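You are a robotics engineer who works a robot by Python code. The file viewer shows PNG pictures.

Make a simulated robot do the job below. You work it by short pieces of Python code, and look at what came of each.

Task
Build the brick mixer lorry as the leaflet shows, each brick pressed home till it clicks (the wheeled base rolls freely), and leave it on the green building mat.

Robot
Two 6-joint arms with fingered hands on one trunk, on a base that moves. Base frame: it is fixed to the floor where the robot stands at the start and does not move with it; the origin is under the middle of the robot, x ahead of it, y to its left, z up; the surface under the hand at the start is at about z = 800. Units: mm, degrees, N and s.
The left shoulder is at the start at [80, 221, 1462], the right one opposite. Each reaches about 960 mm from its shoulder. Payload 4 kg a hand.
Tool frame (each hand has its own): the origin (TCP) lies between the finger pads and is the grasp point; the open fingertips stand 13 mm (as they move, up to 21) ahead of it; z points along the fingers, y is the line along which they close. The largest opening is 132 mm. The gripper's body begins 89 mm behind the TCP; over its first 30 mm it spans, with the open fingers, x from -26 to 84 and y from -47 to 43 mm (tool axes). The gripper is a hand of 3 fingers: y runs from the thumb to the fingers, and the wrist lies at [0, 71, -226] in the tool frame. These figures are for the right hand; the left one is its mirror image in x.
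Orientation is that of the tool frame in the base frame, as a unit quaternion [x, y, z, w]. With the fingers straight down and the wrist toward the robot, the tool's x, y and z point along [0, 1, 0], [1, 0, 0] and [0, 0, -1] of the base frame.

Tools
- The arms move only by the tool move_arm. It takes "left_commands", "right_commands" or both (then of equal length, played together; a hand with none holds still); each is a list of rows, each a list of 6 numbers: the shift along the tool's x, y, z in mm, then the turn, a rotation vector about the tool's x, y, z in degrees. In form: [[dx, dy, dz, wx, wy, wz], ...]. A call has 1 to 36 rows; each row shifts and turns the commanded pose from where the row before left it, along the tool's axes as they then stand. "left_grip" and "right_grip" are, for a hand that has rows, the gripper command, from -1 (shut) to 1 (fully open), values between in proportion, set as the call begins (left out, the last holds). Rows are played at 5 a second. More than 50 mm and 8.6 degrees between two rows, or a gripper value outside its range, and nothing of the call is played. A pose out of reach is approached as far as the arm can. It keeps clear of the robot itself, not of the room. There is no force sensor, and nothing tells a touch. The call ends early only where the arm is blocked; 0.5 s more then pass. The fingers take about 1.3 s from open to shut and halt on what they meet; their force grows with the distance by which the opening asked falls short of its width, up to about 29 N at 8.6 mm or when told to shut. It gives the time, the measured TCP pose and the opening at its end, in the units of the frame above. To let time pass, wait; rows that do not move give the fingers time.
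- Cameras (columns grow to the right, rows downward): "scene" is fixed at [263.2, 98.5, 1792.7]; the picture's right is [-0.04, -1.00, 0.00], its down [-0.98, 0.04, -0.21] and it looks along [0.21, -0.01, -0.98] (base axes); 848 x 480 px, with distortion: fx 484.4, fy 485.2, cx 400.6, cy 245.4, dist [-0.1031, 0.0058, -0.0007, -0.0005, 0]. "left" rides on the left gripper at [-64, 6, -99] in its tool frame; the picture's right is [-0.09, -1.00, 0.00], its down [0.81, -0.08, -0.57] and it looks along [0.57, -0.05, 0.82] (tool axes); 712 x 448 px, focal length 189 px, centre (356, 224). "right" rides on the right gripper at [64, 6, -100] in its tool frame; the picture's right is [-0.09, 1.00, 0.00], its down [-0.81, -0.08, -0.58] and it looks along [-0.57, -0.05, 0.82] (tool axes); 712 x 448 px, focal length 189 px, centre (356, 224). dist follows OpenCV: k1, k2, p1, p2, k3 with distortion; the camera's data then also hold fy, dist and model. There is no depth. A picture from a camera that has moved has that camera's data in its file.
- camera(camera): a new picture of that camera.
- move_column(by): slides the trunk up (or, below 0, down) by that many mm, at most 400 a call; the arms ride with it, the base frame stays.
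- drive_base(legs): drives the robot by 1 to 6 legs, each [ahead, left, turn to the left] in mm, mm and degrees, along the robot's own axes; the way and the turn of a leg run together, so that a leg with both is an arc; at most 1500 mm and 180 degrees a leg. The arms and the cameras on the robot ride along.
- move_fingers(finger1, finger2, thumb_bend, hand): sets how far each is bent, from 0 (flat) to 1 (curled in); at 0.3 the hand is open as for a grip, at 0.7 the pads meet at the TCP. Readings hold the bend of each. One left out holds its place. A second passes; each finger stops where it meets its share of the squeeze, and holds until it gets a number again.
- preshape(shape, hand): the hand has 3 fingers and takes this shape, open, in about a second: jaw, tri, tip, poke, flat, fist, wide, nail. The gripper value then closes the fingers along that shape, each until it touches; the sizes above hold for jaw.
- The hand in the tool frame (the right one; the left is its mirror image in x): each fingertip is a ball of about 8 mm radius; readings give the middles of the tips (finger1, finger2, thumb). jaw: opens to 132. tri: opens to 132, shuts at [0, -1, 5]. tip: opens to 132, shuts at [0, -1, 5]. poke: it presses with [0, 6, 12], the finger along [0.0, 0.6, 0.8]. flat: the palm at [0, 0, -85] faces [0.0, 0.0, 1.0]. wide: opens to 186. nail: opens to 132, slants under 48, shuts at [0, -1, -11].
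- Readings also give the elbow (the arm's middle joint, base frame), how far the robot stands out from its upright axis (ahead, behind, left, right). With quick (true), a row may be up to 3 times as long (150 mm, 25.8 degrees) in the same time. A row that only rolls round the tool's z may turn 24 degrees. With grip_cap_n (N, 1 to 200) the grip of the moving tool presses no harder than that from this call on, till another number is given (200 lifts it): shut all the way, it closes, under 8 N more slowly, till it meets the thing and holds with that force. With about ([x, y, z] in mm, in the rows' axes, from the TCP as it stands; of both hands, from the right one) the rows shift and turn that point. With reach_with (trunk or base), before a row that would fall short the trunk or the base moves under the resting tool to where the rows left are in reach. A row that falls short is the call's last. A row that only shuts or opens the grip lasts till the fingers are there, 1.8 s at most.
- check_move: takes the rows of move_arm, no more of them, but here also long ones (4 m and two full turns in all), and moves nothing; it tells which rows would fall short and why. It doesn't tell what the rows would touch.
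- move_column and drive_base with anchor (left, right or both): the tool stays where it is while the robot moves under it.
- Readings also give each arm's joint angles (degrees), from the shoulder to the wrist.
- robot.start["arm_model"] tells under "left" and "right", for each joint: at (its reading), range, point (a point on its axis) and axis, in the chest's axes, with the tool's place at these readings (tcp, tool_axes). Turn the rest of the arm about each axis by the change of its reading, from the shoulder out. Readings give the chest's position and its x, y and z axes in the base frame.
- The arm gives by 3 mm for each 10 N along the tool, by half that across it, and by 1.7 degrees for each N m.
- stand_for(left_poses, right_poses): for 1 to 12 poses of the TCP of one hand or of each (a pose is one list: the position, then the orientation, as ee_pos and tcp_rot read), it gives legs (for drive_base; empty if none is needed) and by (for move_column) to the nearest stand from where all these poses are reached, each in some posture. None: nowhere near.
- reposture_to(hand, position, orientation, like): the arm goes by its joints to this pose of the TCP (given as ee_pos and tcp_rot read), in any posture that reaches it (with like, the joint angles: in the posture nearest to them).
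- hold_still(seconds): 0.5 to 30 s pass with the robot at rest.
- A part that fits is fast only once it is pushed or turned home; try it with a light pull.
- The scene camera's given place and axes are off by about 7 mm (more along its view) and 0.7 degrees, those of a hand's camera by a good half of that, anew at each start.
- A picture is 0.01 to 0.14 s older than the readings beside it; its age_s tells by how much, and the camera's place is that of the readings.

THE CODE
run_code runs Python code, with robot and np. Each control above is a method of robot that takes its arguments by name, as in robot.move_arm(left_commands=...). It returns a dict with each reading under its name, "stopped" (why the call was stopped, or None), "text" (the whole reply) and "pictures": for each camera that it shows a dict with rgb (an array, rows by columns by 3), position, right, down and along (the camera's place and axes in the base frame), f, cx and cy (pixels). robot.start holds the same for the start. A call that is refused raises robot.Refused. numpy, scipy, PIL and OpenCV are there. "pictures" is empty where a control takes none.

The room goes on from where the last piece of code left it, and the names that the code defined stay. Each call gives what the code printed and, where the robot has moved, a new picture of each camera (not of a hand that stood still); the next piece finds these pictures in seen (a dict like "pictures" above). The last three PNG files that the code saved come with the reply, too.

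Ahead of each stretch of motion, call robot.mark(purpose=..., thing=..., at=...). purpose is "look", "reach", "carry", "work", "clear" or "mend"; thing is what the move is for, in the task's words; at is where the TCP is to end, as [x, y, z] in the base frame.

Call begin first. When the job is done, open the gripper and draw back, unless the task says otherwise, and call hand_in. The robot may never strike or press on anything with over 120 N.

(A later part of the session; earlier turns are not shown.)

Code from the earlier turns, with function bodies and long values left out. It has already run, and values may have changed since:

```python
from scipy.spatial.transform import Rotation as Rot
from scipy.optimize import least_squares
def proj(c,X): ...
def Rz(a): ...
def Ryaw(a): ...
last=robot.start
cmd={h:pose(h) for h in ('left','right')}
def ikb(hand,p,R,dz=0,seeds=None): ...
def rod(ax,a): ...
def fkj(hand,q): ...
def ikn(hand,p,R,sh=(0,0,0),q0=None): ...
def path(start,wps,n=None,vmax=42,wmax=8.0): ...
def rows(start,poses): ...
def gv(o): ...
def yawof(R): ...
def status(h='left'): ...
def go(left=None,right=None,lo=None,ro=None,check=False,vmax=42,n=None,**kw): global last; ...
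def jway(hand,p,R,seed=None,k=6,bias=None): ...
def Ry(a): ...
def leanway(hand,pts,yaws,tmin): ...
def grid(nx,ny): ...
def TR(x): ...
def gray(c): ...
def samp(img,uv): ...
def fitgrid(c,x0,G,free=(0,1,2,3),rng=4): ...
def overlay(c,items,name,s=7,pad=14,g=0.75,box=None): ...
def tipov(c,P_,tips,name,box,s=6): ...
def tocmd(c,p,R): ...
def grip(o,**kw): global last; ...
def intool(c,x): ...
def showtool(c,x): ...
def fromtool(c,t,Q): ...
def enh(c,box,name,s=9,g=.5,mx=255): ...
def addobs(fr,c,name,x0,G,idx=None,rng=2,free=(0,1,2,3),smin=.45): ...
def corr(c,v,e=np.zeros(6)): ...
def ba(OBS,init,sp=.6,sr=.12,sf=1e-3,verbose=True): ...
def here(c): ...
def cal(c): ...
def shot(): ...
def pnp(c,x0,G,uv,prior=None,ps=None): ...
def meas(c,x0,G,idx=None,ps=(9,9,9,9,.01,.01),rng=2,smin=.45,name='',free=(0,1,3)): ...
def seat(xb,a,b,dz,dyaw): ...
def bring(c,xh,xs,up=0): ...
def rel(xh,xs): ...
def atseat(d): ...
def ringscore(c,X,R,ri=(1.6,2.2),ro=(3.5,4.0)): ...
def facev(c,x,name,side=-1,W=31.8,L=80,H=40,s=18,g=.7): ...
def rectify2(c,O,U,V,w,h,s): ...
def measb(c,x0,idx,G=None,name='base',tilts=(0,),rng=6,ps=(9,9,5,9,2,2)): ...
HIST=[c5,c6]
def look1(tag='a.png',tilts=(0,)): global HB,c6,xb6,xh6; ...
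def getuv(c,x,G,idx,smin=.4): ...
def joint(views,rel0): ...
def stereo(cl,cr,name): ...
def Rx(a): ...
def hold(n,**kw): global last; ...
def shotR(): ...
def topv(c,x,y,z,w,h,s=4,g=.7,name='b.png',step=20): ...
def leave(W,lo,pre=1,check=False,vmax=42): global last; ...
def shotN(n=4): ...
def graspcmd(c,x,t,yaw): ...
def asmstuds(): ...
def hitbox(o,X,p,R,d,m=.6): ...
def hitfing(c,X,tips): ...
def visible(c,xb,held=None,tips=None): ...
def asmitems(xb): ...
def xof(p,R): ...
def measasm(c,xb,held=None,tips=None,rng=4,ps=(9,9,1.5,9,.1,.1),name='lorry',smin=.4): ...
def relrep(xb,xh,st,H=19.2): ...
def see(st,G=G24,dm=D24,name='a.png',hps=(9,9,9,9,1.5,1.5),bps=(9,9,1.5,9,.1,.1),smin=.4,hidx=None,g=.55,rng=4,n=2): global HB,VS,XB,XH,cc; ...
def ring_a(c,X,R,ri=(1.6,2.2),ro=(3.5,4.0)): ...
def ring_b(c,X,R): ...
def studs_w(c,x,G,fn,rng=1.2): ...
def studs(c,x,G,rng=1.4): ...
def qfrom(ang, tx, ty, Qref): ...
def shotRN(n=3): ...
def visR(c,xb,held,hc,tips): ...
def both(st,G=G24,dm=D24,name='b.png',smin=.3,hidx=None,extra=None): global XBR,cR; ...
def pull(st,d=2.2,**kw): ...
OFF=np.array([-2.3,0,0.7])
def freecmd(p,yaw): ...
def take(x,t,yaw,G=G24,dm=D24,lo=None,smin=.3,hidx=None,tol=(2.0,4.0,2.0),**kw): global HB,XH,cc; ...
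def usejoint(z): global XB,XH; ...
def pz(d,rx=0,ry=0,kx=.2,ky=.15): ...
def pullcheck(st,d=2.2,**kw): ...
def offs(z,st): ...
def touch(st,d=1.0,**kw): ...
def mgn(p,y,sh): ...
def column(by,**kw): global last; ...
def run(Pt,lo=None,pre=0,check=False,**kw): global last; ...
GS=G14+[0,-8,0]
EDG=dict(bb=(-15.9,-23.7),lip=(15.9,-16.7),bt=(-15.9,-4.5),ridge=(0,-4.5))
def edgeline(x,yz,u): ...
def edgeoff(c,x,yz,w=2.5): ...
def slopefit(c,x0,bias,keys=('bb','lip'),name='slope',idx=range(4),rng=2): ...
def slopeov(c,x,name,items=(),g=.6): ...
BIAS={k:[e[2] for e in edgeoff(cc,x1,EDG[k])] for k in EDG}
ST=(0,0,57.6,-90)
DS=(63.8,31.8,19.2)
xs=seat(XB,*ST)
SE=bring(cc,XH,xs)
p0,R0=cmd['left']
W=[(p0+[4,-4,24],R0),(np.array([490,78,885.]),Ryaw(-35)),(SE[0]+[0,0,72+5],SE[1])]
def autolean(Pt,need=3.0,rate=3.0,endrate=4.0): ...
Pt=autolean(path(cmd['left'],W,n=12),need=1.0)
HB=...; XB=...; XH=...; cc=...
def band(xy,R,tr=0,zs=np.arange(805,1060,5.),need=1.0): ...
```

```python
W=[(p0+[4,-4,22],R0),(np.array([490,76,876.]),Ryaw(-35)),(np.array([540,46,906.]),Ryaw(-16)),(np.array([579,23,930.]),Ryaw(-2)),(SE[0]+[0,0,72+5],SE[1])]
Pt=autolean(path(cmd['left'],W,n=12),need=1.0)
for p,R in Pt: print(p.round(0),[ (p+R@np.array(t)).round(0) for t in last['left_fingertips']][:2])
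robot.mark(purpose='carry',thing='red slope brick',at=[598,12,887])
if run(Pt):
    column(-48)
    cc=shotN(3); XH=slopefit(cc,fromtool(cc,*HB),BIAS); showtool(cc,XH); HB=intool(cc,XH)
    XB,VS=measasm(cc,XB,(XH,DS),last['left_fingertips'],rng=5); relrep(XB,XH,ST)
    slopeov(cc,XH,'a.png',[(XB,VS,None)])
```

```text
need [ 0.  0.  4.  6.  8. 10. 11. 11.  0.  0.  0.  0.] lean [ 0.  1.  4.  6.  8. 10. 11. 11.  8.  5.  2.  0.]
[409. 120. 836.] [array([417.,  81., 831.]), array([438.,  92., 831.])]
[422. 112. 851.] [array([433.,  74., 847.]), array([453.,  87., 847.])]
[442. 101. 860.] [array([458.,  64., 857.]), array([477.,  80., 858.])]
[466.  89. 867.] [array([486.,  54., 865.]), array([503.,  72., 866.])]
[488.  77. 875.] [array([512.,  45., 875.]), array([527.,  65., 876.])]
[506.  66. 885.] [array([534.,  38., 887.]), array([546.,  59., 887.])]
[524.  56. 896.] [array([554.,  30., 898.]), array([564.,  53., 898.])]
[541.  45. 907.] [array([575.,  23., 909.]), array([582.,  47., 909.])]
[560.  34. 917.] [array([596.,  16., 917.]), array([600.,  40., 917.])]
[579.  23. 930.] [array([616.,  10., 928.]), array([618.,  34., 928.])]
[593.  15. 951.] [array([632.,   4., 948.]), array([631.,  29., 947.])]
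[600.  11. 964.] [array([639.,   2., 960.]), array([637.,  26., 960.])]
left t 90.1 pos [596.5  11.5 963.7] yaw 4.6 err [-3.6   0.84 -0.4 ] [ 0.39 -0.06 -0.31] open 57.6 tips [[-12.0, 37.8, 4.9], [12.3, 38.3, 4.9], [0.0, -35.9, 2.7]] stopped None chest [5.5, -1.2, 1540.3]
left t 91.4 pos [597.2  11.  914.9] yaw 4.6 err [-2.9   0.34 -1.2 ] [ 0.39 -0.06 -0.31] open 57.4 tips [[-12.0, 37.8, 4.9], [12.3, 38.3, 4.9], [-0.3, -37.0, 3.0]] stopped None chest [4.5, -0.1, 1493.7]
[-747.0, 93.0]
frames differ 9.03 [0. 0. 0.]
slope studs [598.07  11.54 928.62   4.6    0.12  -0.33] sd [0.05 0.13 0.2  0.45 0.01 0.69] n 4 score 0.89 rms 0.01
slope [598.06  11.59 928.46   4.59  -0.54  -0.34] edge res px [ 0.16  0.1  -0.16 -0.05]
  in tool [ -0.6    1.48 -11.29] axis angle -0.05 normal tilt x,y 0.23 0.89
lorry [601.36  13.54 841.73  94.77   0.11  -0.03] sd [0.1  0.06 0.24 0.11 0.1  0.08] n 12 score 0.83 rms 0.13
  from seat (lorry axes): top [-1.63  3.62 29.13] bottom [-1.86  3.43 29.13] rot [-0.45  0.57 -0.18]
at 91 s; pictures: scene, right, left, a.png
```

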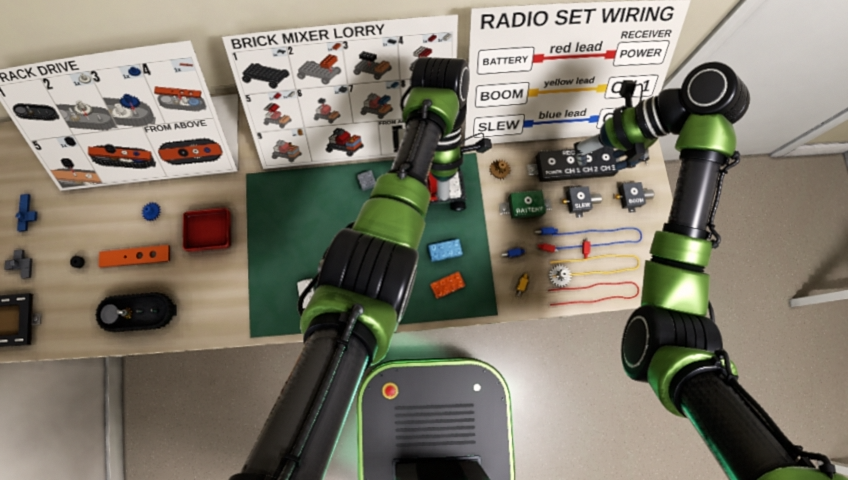

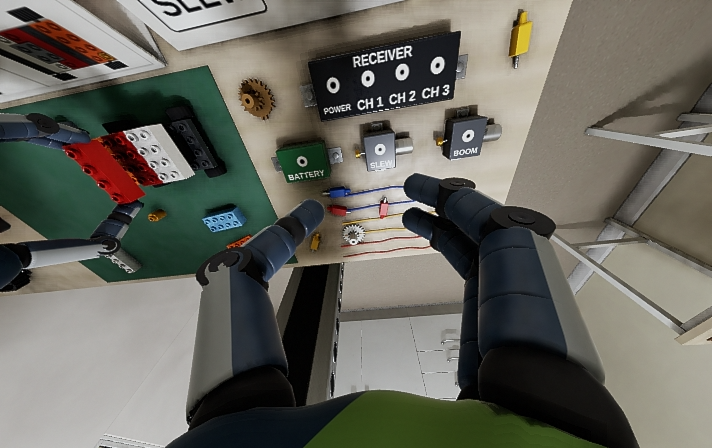

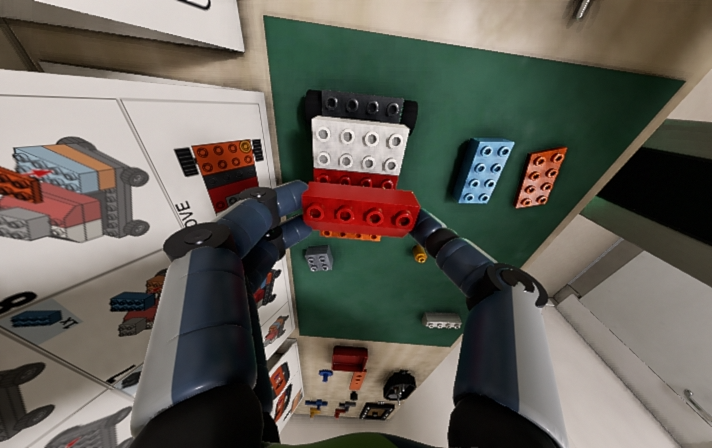

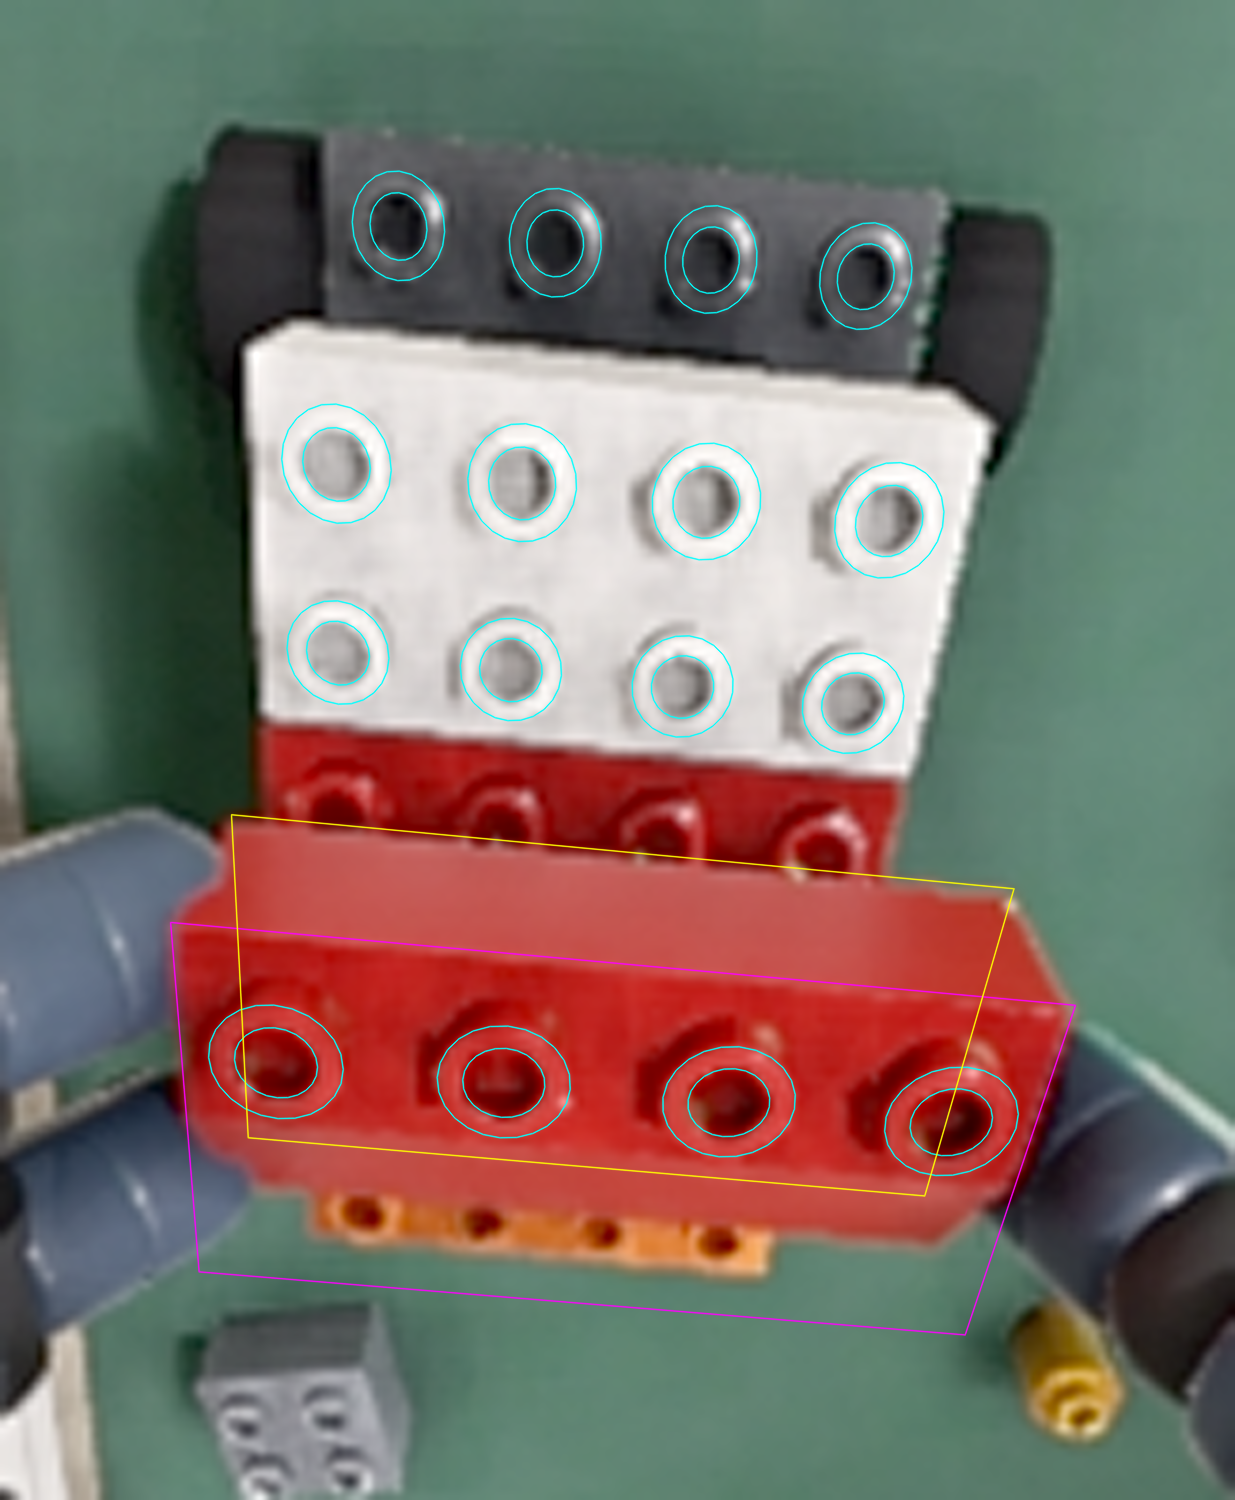

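```python
def seeS(st,name='a.png',n=3,bps=(9,9,1.5,9,.1,.1),keys=('bb','lip'),rng=4,g=.6,idx=range(4)):
    global cc,XH,XB,HB,VS
    cc=shotN(n); HIST.append(cc)
    XH=slopefit(cc,fromtool(cc,*HB),BIAS,keys=keys,idx=idx); showtool(cc,XH); HB=intool(cc,XH)
    XB,VS=measasm(cc,XB,(XH,DS),last['left_fingertips'],ps=bps,rng=rng); relrep(XB,XH,st)
    slopeov(cc,XH,name,[(XB,VS,None)],g=g)
xh=XH.copy(); xh[4]=-0.2; xh[5]=-0.4
xs=seat(XB,*ST); SE=bring(cc,xh,xs); print(SE[0],cmd['left'][0])
go([(SE[0]+[0,0,29.0],SE[1])],vmax=5)
column(-23)
seeS(ST)
z=both(ST,GS,DS); print(offs(z,ST))
```

```text
[603.31  12.65 886.98] [600.1   10.66 916.1 ]
left t 92.1 pos [600.4  13.1 916.2] yaw 4.6 err [-2.91  0.45  0.22] [ 0.19  0.18 -0.49] open 57.4 tips [[-12.0, 37.8, 4.9], [12.3, 38.3, 4.9], [-0.3, -37.0, 3.0]] stopped None chest [5.0, -0.3, 1493.7]
left t 93.0 pos [600.7  13.5 893.8] yaw 4.6 err [-2.61  0.85  0.82] [ 0.19  0.18 -0.49] open 57.4 tips [[-12.0, 37.8, 4.9], [12.3, 38.3, 4.9], [-0.3, -37.0, 3.0]] stopped None chest [4.9, -0.2, 1472.6]
[-724.0, 116.0]
frames differ 7.2 [0. 0. 0.]
slope studs [602.    12.78 905.43   4.62  -0.41   0.24] sd [0.05 0.13 0.2  0.45 0.01 0.68] n 4 score 0.89 rms 0.01
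slope [602.04  12.61 905.62   4.43  -0.79  -0.05] edge res px [-3.2  -3.27  0.64  0.29]
  in tool [ -0.83   1.49 -11.57] axis angle -0.13 normal tilt x,y 0.60 0.71
lorry [601.55  12.97 841.26  94.87   0.07   0.12] sd [0.09 0.06 0.2  0.1  0.08 0.09] n 12 score 0.82 rms 0.18
  from seat (lorry axes): top [-0.53 -0.38  6.76] bottom [-0.8  -0.43  6.76] rot [-0.11  0.67 -0.45]
R lorry [601.64   6.67 838.35  95.17   0.57   0.12] sd [0.33 0.42 0.53 0.3  0.25 0.33] n 13 score 0.80 rms 0.11
rel [ -0.34  -0.33  63.63 -90.02  -3.39   0.56] sd [  401.64    66.63  6777.86   238.54 48628.86     9.56] rms 0.1388065350457003
[-0.34 -0.33  6.03]
at 93 s; pictures: scene, right, left, a.png, b.png
```

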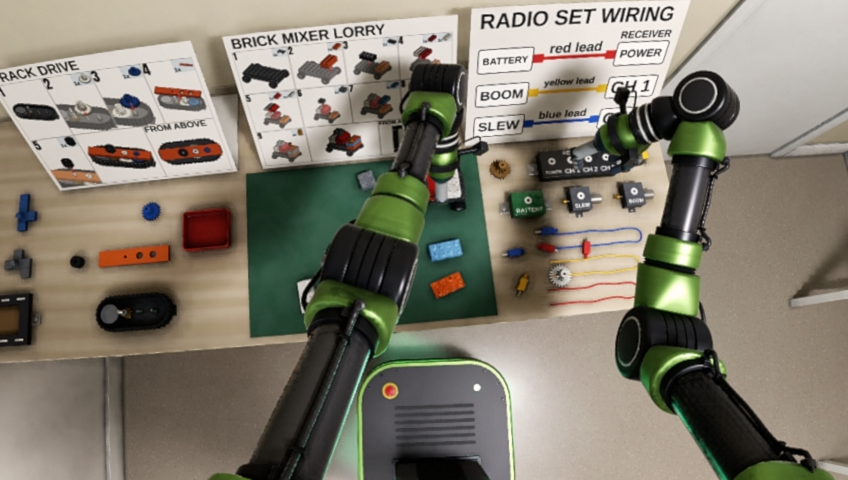

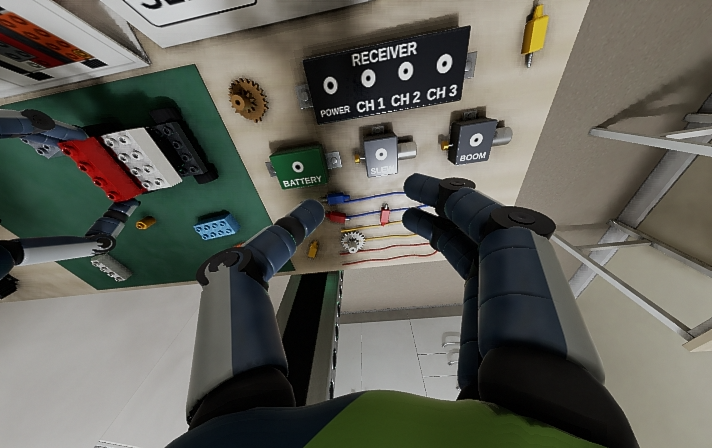

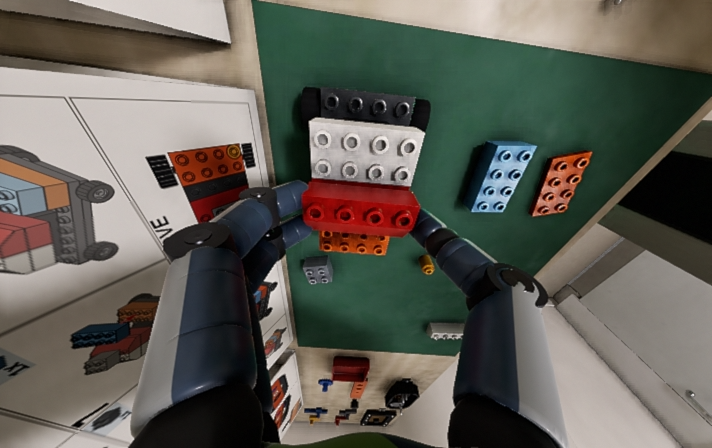

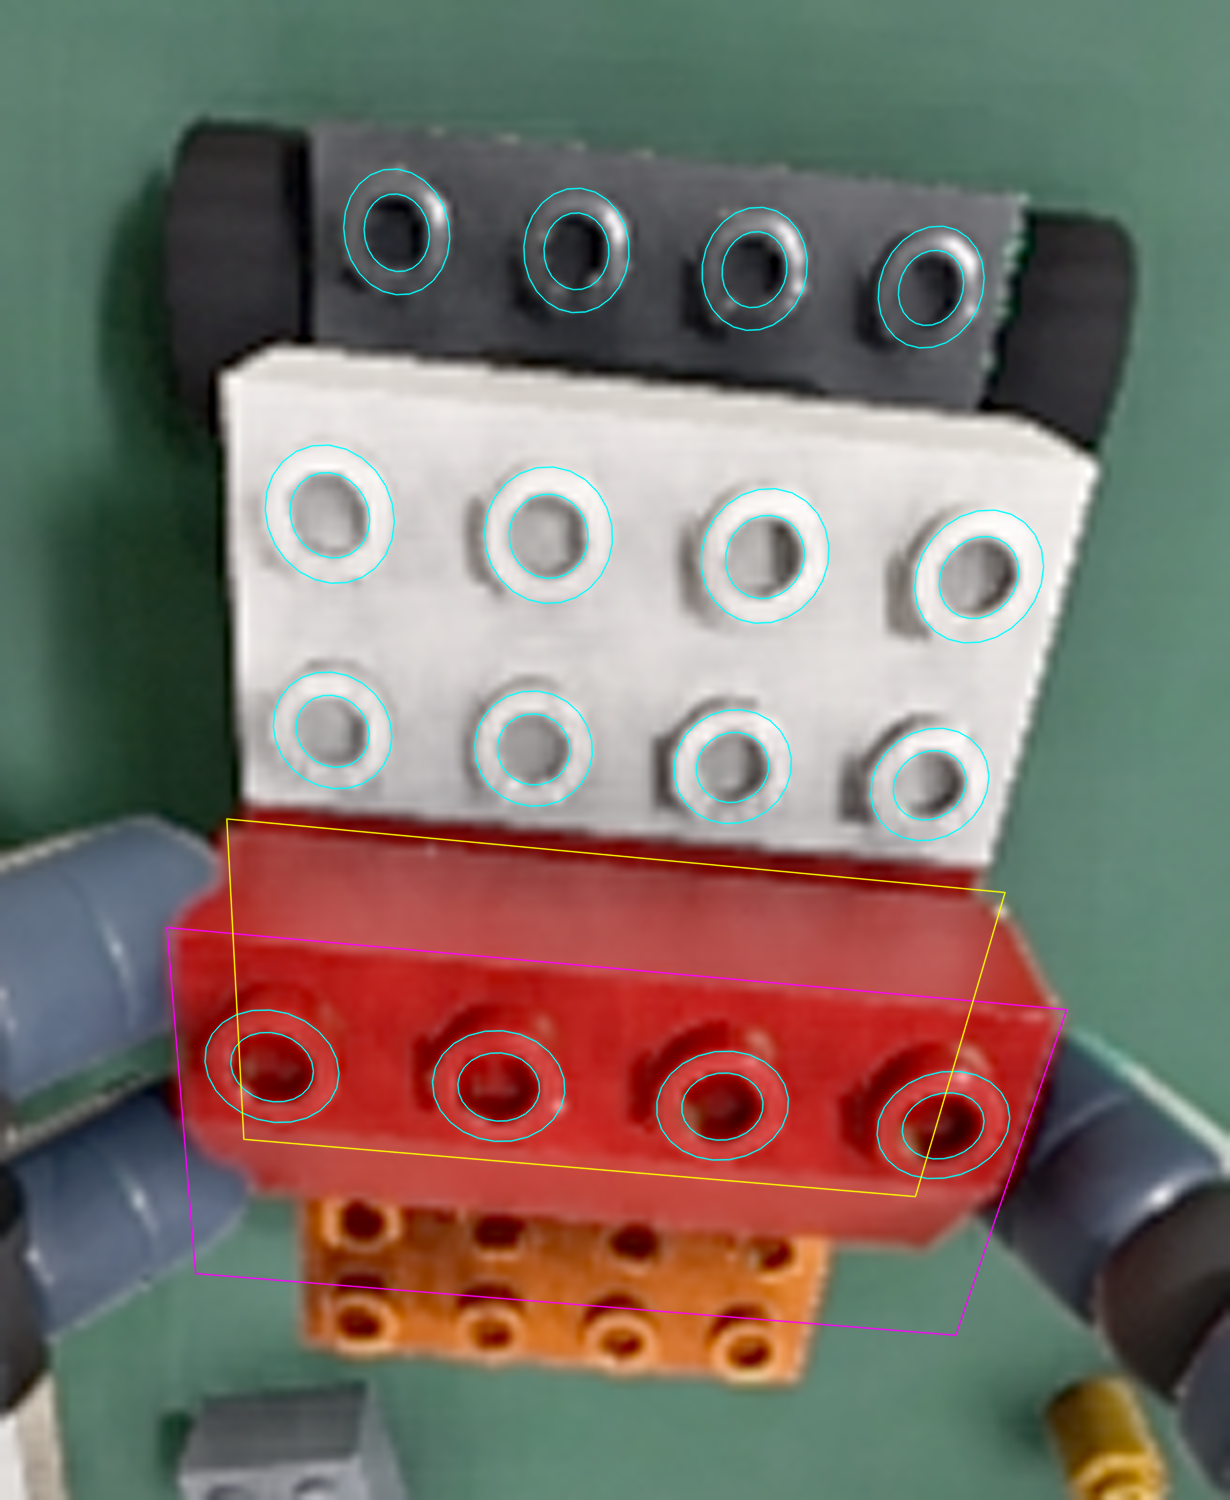

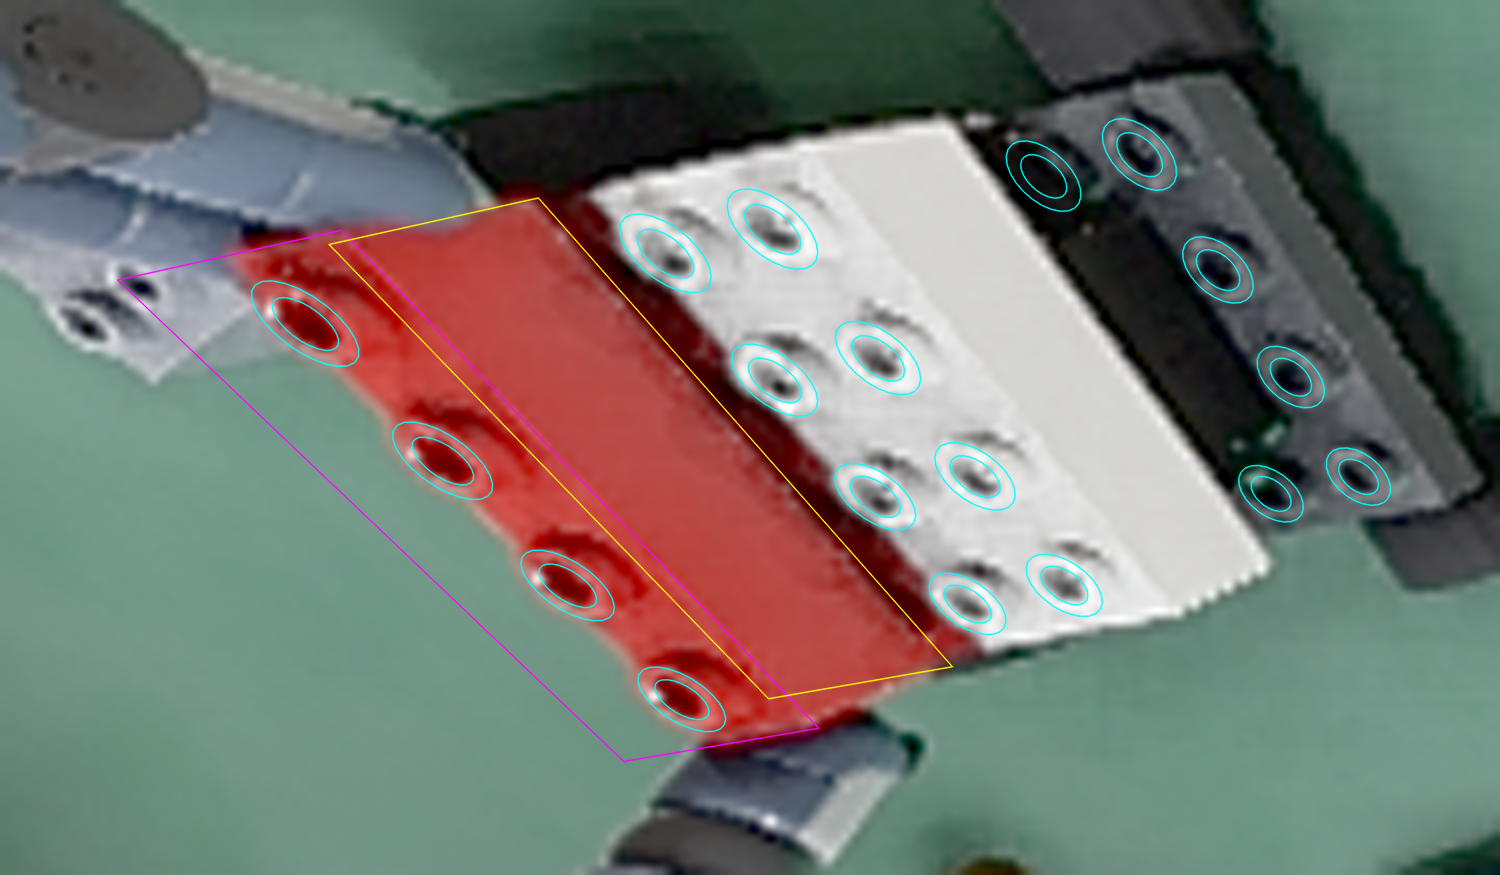

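```python
ROLL=-0.1
def holdS(c,hb,rollsd=.01,pitchsd=1.5,idx=range(4)):
    x=fromtool(c,*hb); return meas(c,x,GS,idx,ps=(9,9,9,9,rollsd,pitchsd),name='slope studs',rng=2,smin=.3)
def settilt(hb,tx):
    t,Q=hb; n=Q[:,2]; d=np.radians(tx)-n[0]; Rr=Rot.from_rotvec([0,-d,0]).as_matrix(); Q2=Rr@Q
    s=t+Q@np.array([0,-8,0.]); return s-Q2@np.array([0,-8,0.]),Q2
HB=settilt(HB,ROLL); XH=holdS(cc,HB); showtool(cc,XH); HB=intool(cc,XH); relrep(XB,XH,ST)
def seeS(st,name='a.png',n=3,bps=(9,9,1.5,9,.1,.1),rng=4,g=.6,idx=range(4),pitchsd=1.5):
    global cc,XH,XB,HB,VS
    cc=shotN(n); HIST.append(cc)
    XH=holdS(cc,HB,idx=idx,pitchsd=pitchsd); showtool(cc,XH); HB=intool(cc,XH)
    XB,VS=measasm(cc,XB,(XH,DS),last['left_fingertips'],ps=bps,rng=rng); relrep(XB,XH,st)
    slopeov(cc,XH,name,[(XB,VS,None)],g=g)
```

```text
slope studs [602.    12.78 905.48   4.6   -0.08   0.21] sd [0.05 0.13 0.2  0.45 0.01 0.69] n 4 score 0.89 rms 0.01
  in tool [ -0.66   1.46 -11.43] axis angle 0.05 normal tilt x,y -0.10 0.96
  from seat (lorry axes): top [-0.36 -0.35  6.62] bottom [-0.35 -0.3   6.62] rot [ 0.14 -0.03 -0.27]
at 93 s; pictures: none, as the robot has not moved
```

```python
pb,Rb=TR(XB[:4])
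SE=(cmd['left'][0]-Rb@np.array([-0.35,-0.32,6.55]),Rz(0.12)@cmd['left'][1])
print(robot.check_move(left_commands=rows(cmd['left'],[pz(-17,kx=.2,ky=0)]))['text'])
go([(SE[0]+[0,0,5.0],SE[1]),(SE[0]+[0,0,1.0],SE[1])],vmax=1.9)
seeS(ST,bps=(9,9,1.5,9,.2,.2),pitchsd=3)
```

```text
every row is in reach
left fingertips at the last pose, as now bent (base frame): [[636.0, 5.0, 865.0], [634.0, 29.0, 865.0], [560.0, 10.0, 866.0]]
left t 94.0 pos [599.7  13.2 888.9] yaw 4.8 err [-3.26  0.23  1.47] [ 0.2   0.02 -0.45] open 57.2 tips [[-12.5, 37.3, 4.6], [11.6, 36.4, 5.1], [-0.3, -37.0, 3.0]] stopped None chest [3.8, 0.3, 1473.4]
frames differ 11.79 [0. 0. 0.]
slope studs [601.62  12.08 901.73   5.09  -0.15   0.48] sd [0.06 0.13 0.2  0.49 0.01 0.74] n 4 score 0.89 rms 0.02
  in tool [ -0.51   1.28 -11.57] axis angle 0.33 normal tilt x,y -0.10 1.26
lorry [601.54  12.09 841.16  94.68   0.13  -0.1 ] sd [0.06 0.05 0.11 0.04 0.09 0.06] n 16 score 0.81 rms 0.17
  from seat (lorry axes): top [0.09 0.07 2.97] bottom [-0.02  0.21  2.97] rot [0.35 0.26 0.41]
at 94 s; pictures: scene, left, a.png
```

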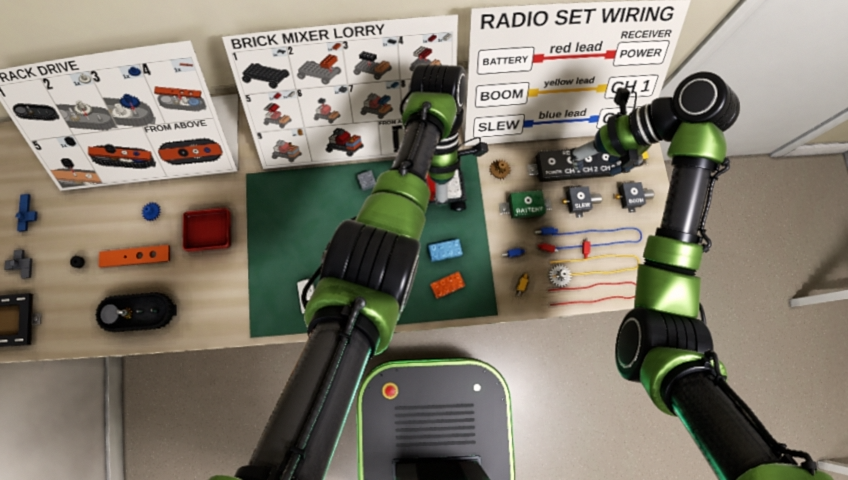

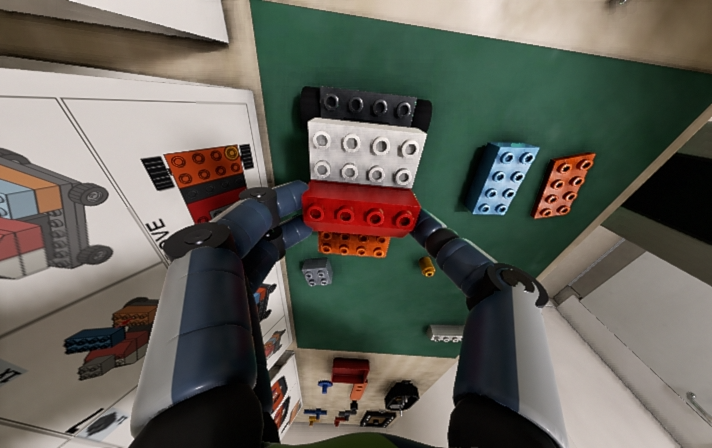

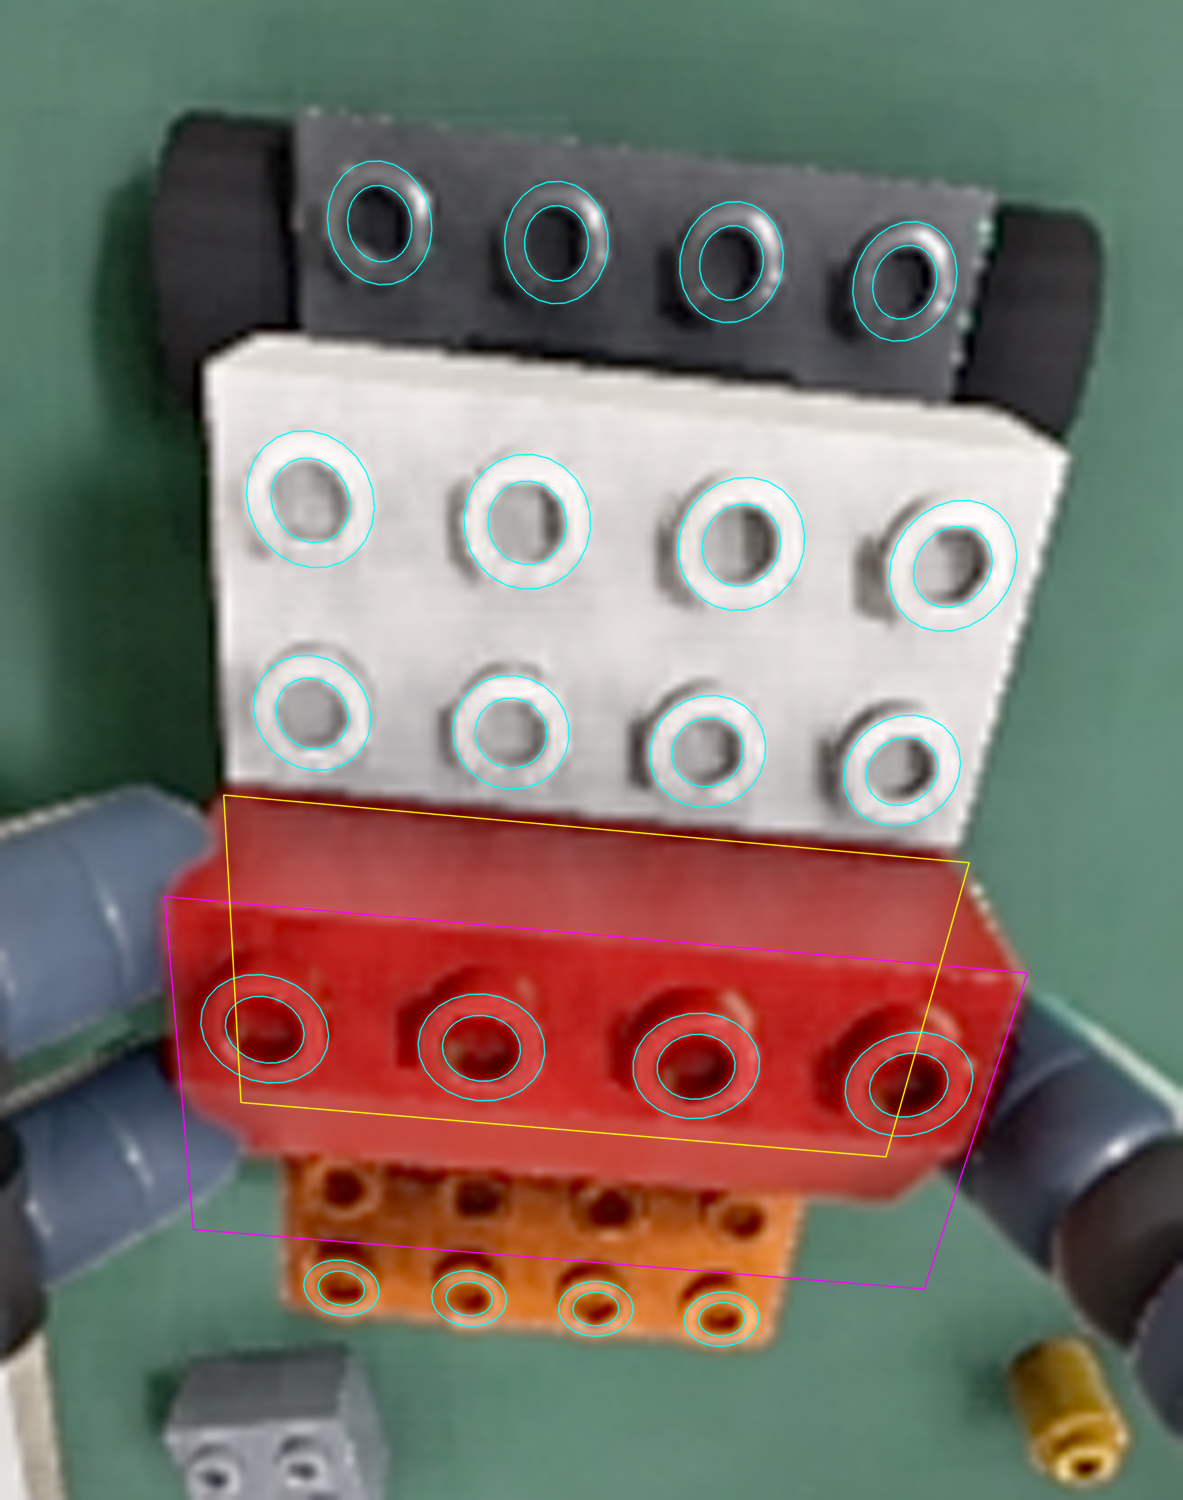

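```python
robot.mark(purpose='work',thing='red slope brick',at=[600,13,886])
go([pz(-15,ry=-1.0,kx=.15,ky=.1)],vmax=4)
seeS(ST,bps=(9,9,1.5,9,.5,.5),pitchsd=3)
```

```text
left t 95.3 pos [600.2  11.7 885.4] yaw 4.8 err [-0.51 -2.77 13.97] [-0.14 -0.22 -0.45] open 57.8 tips [[-12.5, 37.3, 4.6], [11.6, 36.4, 5.1], [0.1, -36.1, 1.6]] stopped None chest [-0.2, -1.3, 1471.7]
frames differ 5.12 [0. 0. 0.]
slope studs [601.91  11.12 899.87   4.66  -0.53  -0.42] sd [0.05 0.13 0.2  0.51 0.01 0.77] n 4 score 0.86 rms 0.06
  in tool [ -0.78   1.56 -13.76] axis angle -0.11 normal tilt x,y -0.09 1.47
lorry [601.9   11.41 842.36  94.57   0.17  -0.18] sd [0.05 0.05 0.1  0.04 0.09 0.06] n 16 score 0.74 rms 0.14
  from seat (lorry axes): top [-0.11  0.18 -0.09] bottom [-0.4  -0.07 -0.09] rot [-0.6   0.71  0.09]
at 95 s; pictures: scene, left, a.png
```

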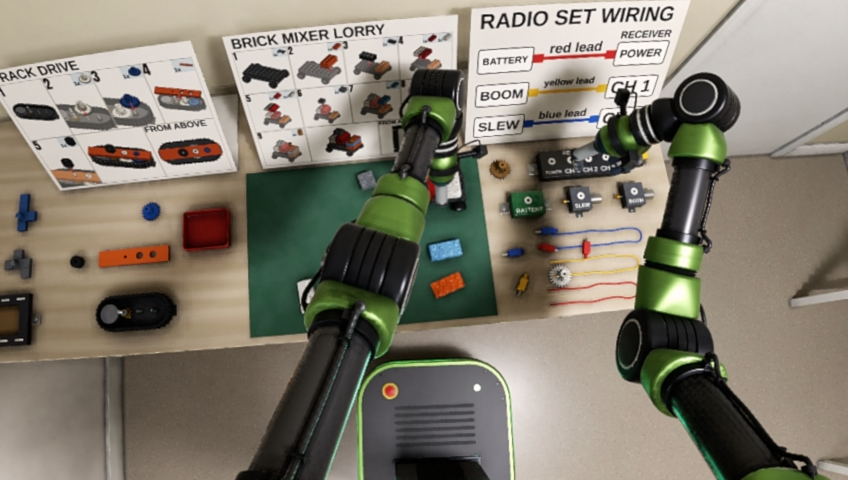

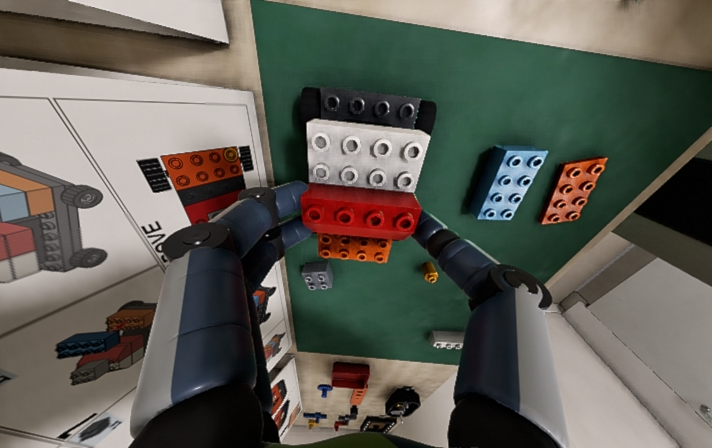

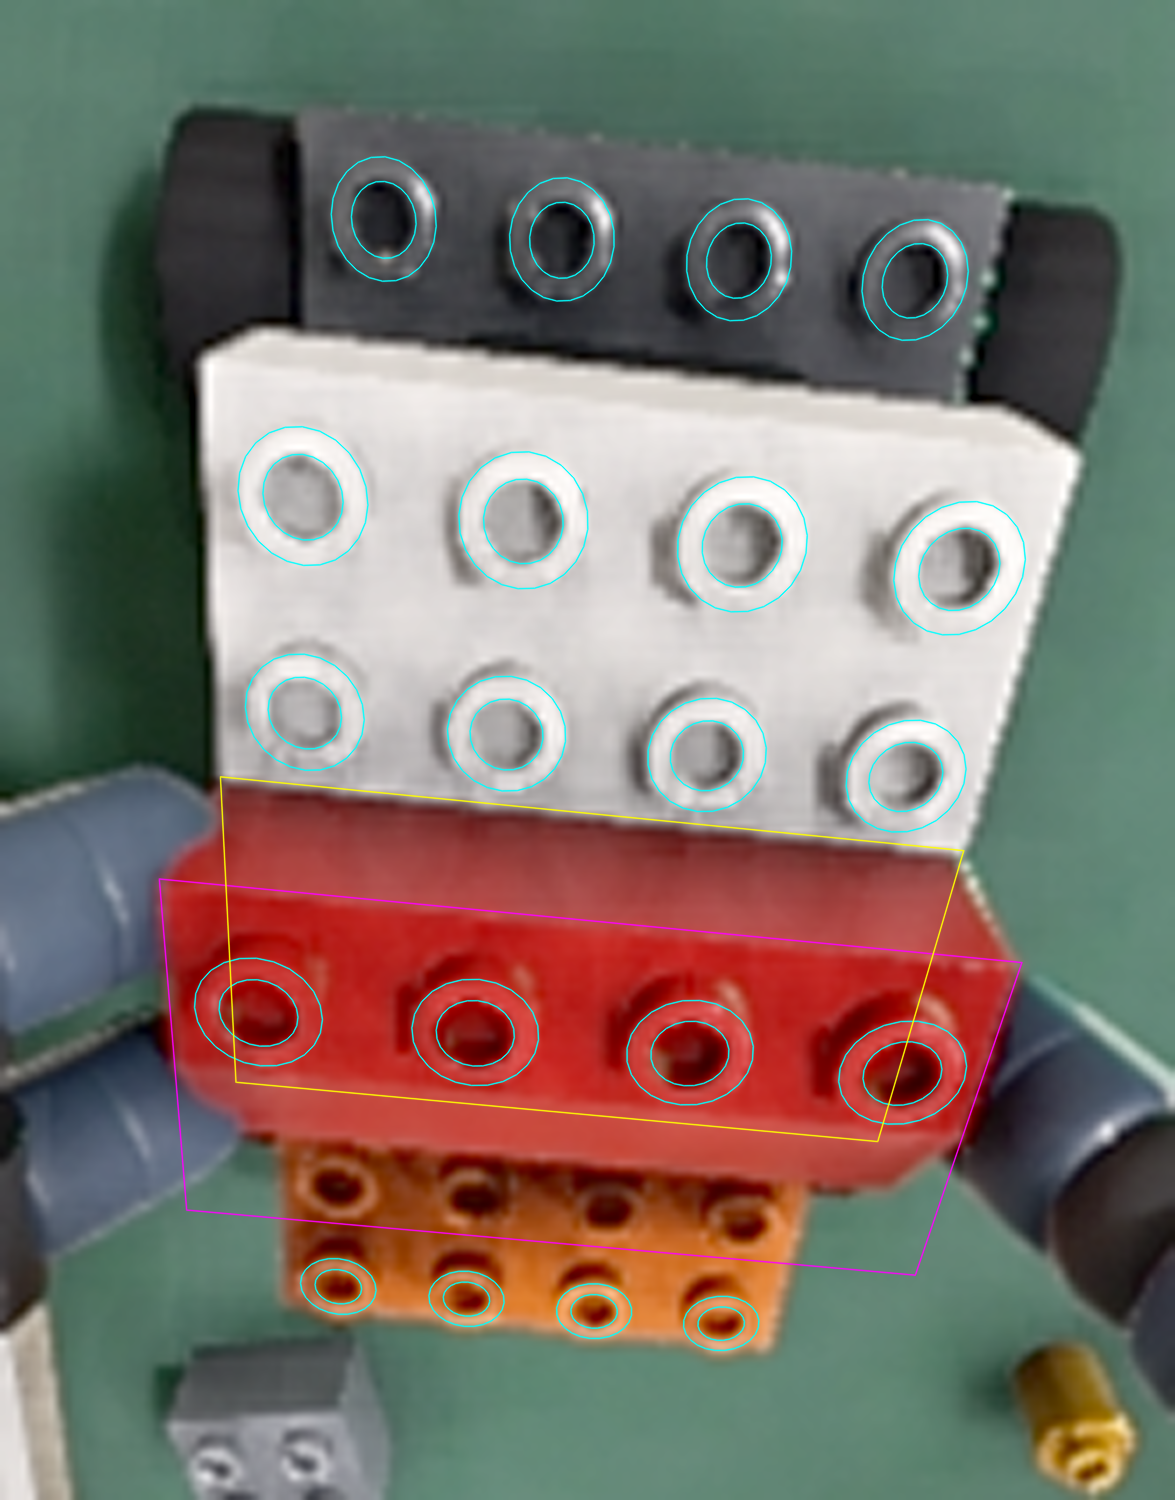

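```python
def joint(views,rel0,roll=None):
    """views: (c,xbase,Gb,uvb,Gh,uvh); one relative pose"""
    def res(z):
        pr,Rr_=TR(z[:6]); out=[]
        for i,(c,xb,Gb,ub,Gh,uh) in enumerate(views):
            p,R=TR(z[6+6*i:12+6*i])
            out+=[(proj(c,p+Gb@R.T)-ub).ravel()/.15,(proj(c,p+(pr+Gh@Rr_.T)@R.T)-uh).ravel()/.15]
        Gh=views[0][4]
        if len(Gh)>1 and np.ptp(Gh[:,1])<1: out.append([z[4]/.01])
        return np.concatenate(out)
    r=least_squares(res,np.r_[rel0,np.concatenate([v[1] for v in views])],loss='soft_l1',f_scale=1.5)
    sd=np.sqrt(np.diag(np.linalg.pinv(r.jac.T@r.jac)))
    print('rel',r.x[:6],'sd',sd[:6],'rms',np.sqrt(np.mean(r.fun**2))*.15); return r.x
z=both(ST,GS,DS); print(offs(z,ST))
xseat=xof(TR(XB)[0]+TR(XB)[1]@np.array(ST[:3],float),TR(XB)[1]@Rz(ST[3]))
for k in ('lip','ridge','bt'): print(k,[round(e[2],2) for e in edgeoff(cc,xseat,EDG[k])],np.round(BIAS[k],2))
```

```text
R lorry [601.99   6.02 839.41  95.27   0.7   -0.13] sd [0.31 0.4  0.46 0.29 0.24 0.32] n 13 score 0.81 rms 0.09
rel [ -0.04   0.12  57.56 -89.3    0.     0.46] sd [0.12 0.07 0.16 0.36 0.01 0.44] rms 0.12594928371269964
[-0.04  0.12 -0.04]
lip [np.float64(0.07), np.float64(0.43)] [0.61 0.71]
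ridge [np.float64(0.13), np.float64(-0.2)] [0.67 0.63]
bt [np.float64(0.9), np.float64(1.09)] [0.47 0.76]
at 95 s; pictures: b.png
```

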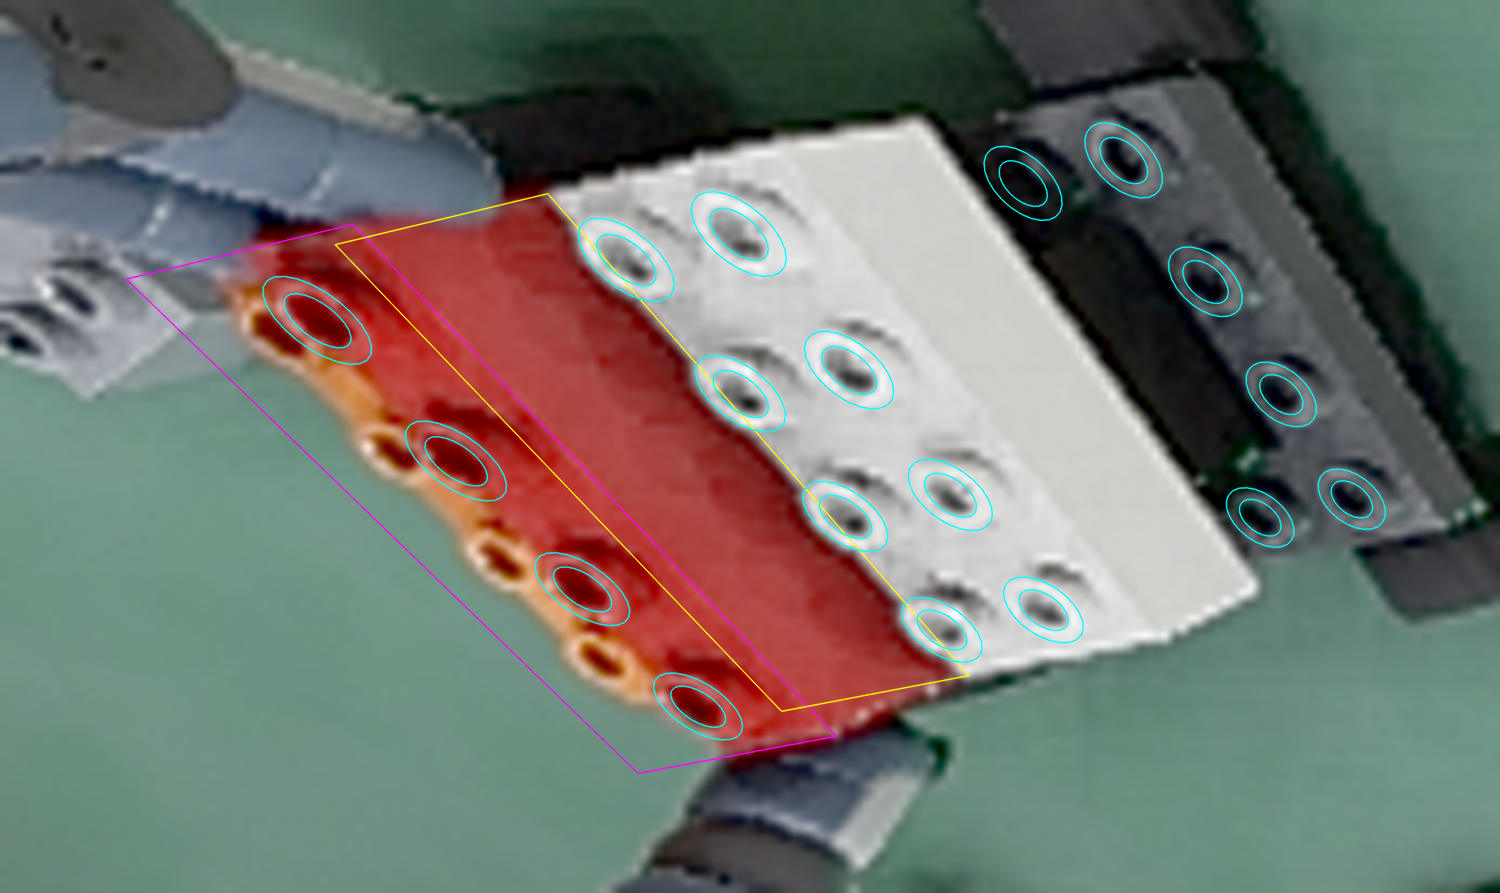

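```python
go([(SE[0]+[0,0,2.0],SE[1])],vmax=5)
seeS(ST,bps=(9,9,4,9,1,1),pitchsd=3)
```

```text
left t 96.9 pos [599.7  14.5 887.4] yaw 4.8 err [-3.26  1.53 -1.03] [ 0.04  0.01 -0.45] open 57.8 tips [[-12.5, 37.3, 4.6], [11.6, 36.4, 5.1], [-0.3, -36.8, 2.4]] stopped None chest [4.5, -1.7, 1472.3]
frames differ 1.09 [0. 0. 0.]
slope studs [601.84  13.11 900.55   5.21  -0.3    1.12] sd [0.05 0.13 0.2  0.5  0.01 0.76] n 4 score 0.85 rms 0.04
  in tool [ -0.49   1.28 -11.94] axis angle 0.44 normal tilt x,y -0.08 2.04
lorry [601.3   12.84 843.44  94.64   0.59   0.05] sd [0.06 0.05 0.11 0.05 0.09 0.06] n 16 score 0.76 rms 0.20
  from seat (lorry axes): top [ 0.18  0.04 -0.49] bottom [ 0.07  0.26 -0.48] rot [0.52 0.25 0.57]
at 97 s; pictures: scene, left, a.png
```

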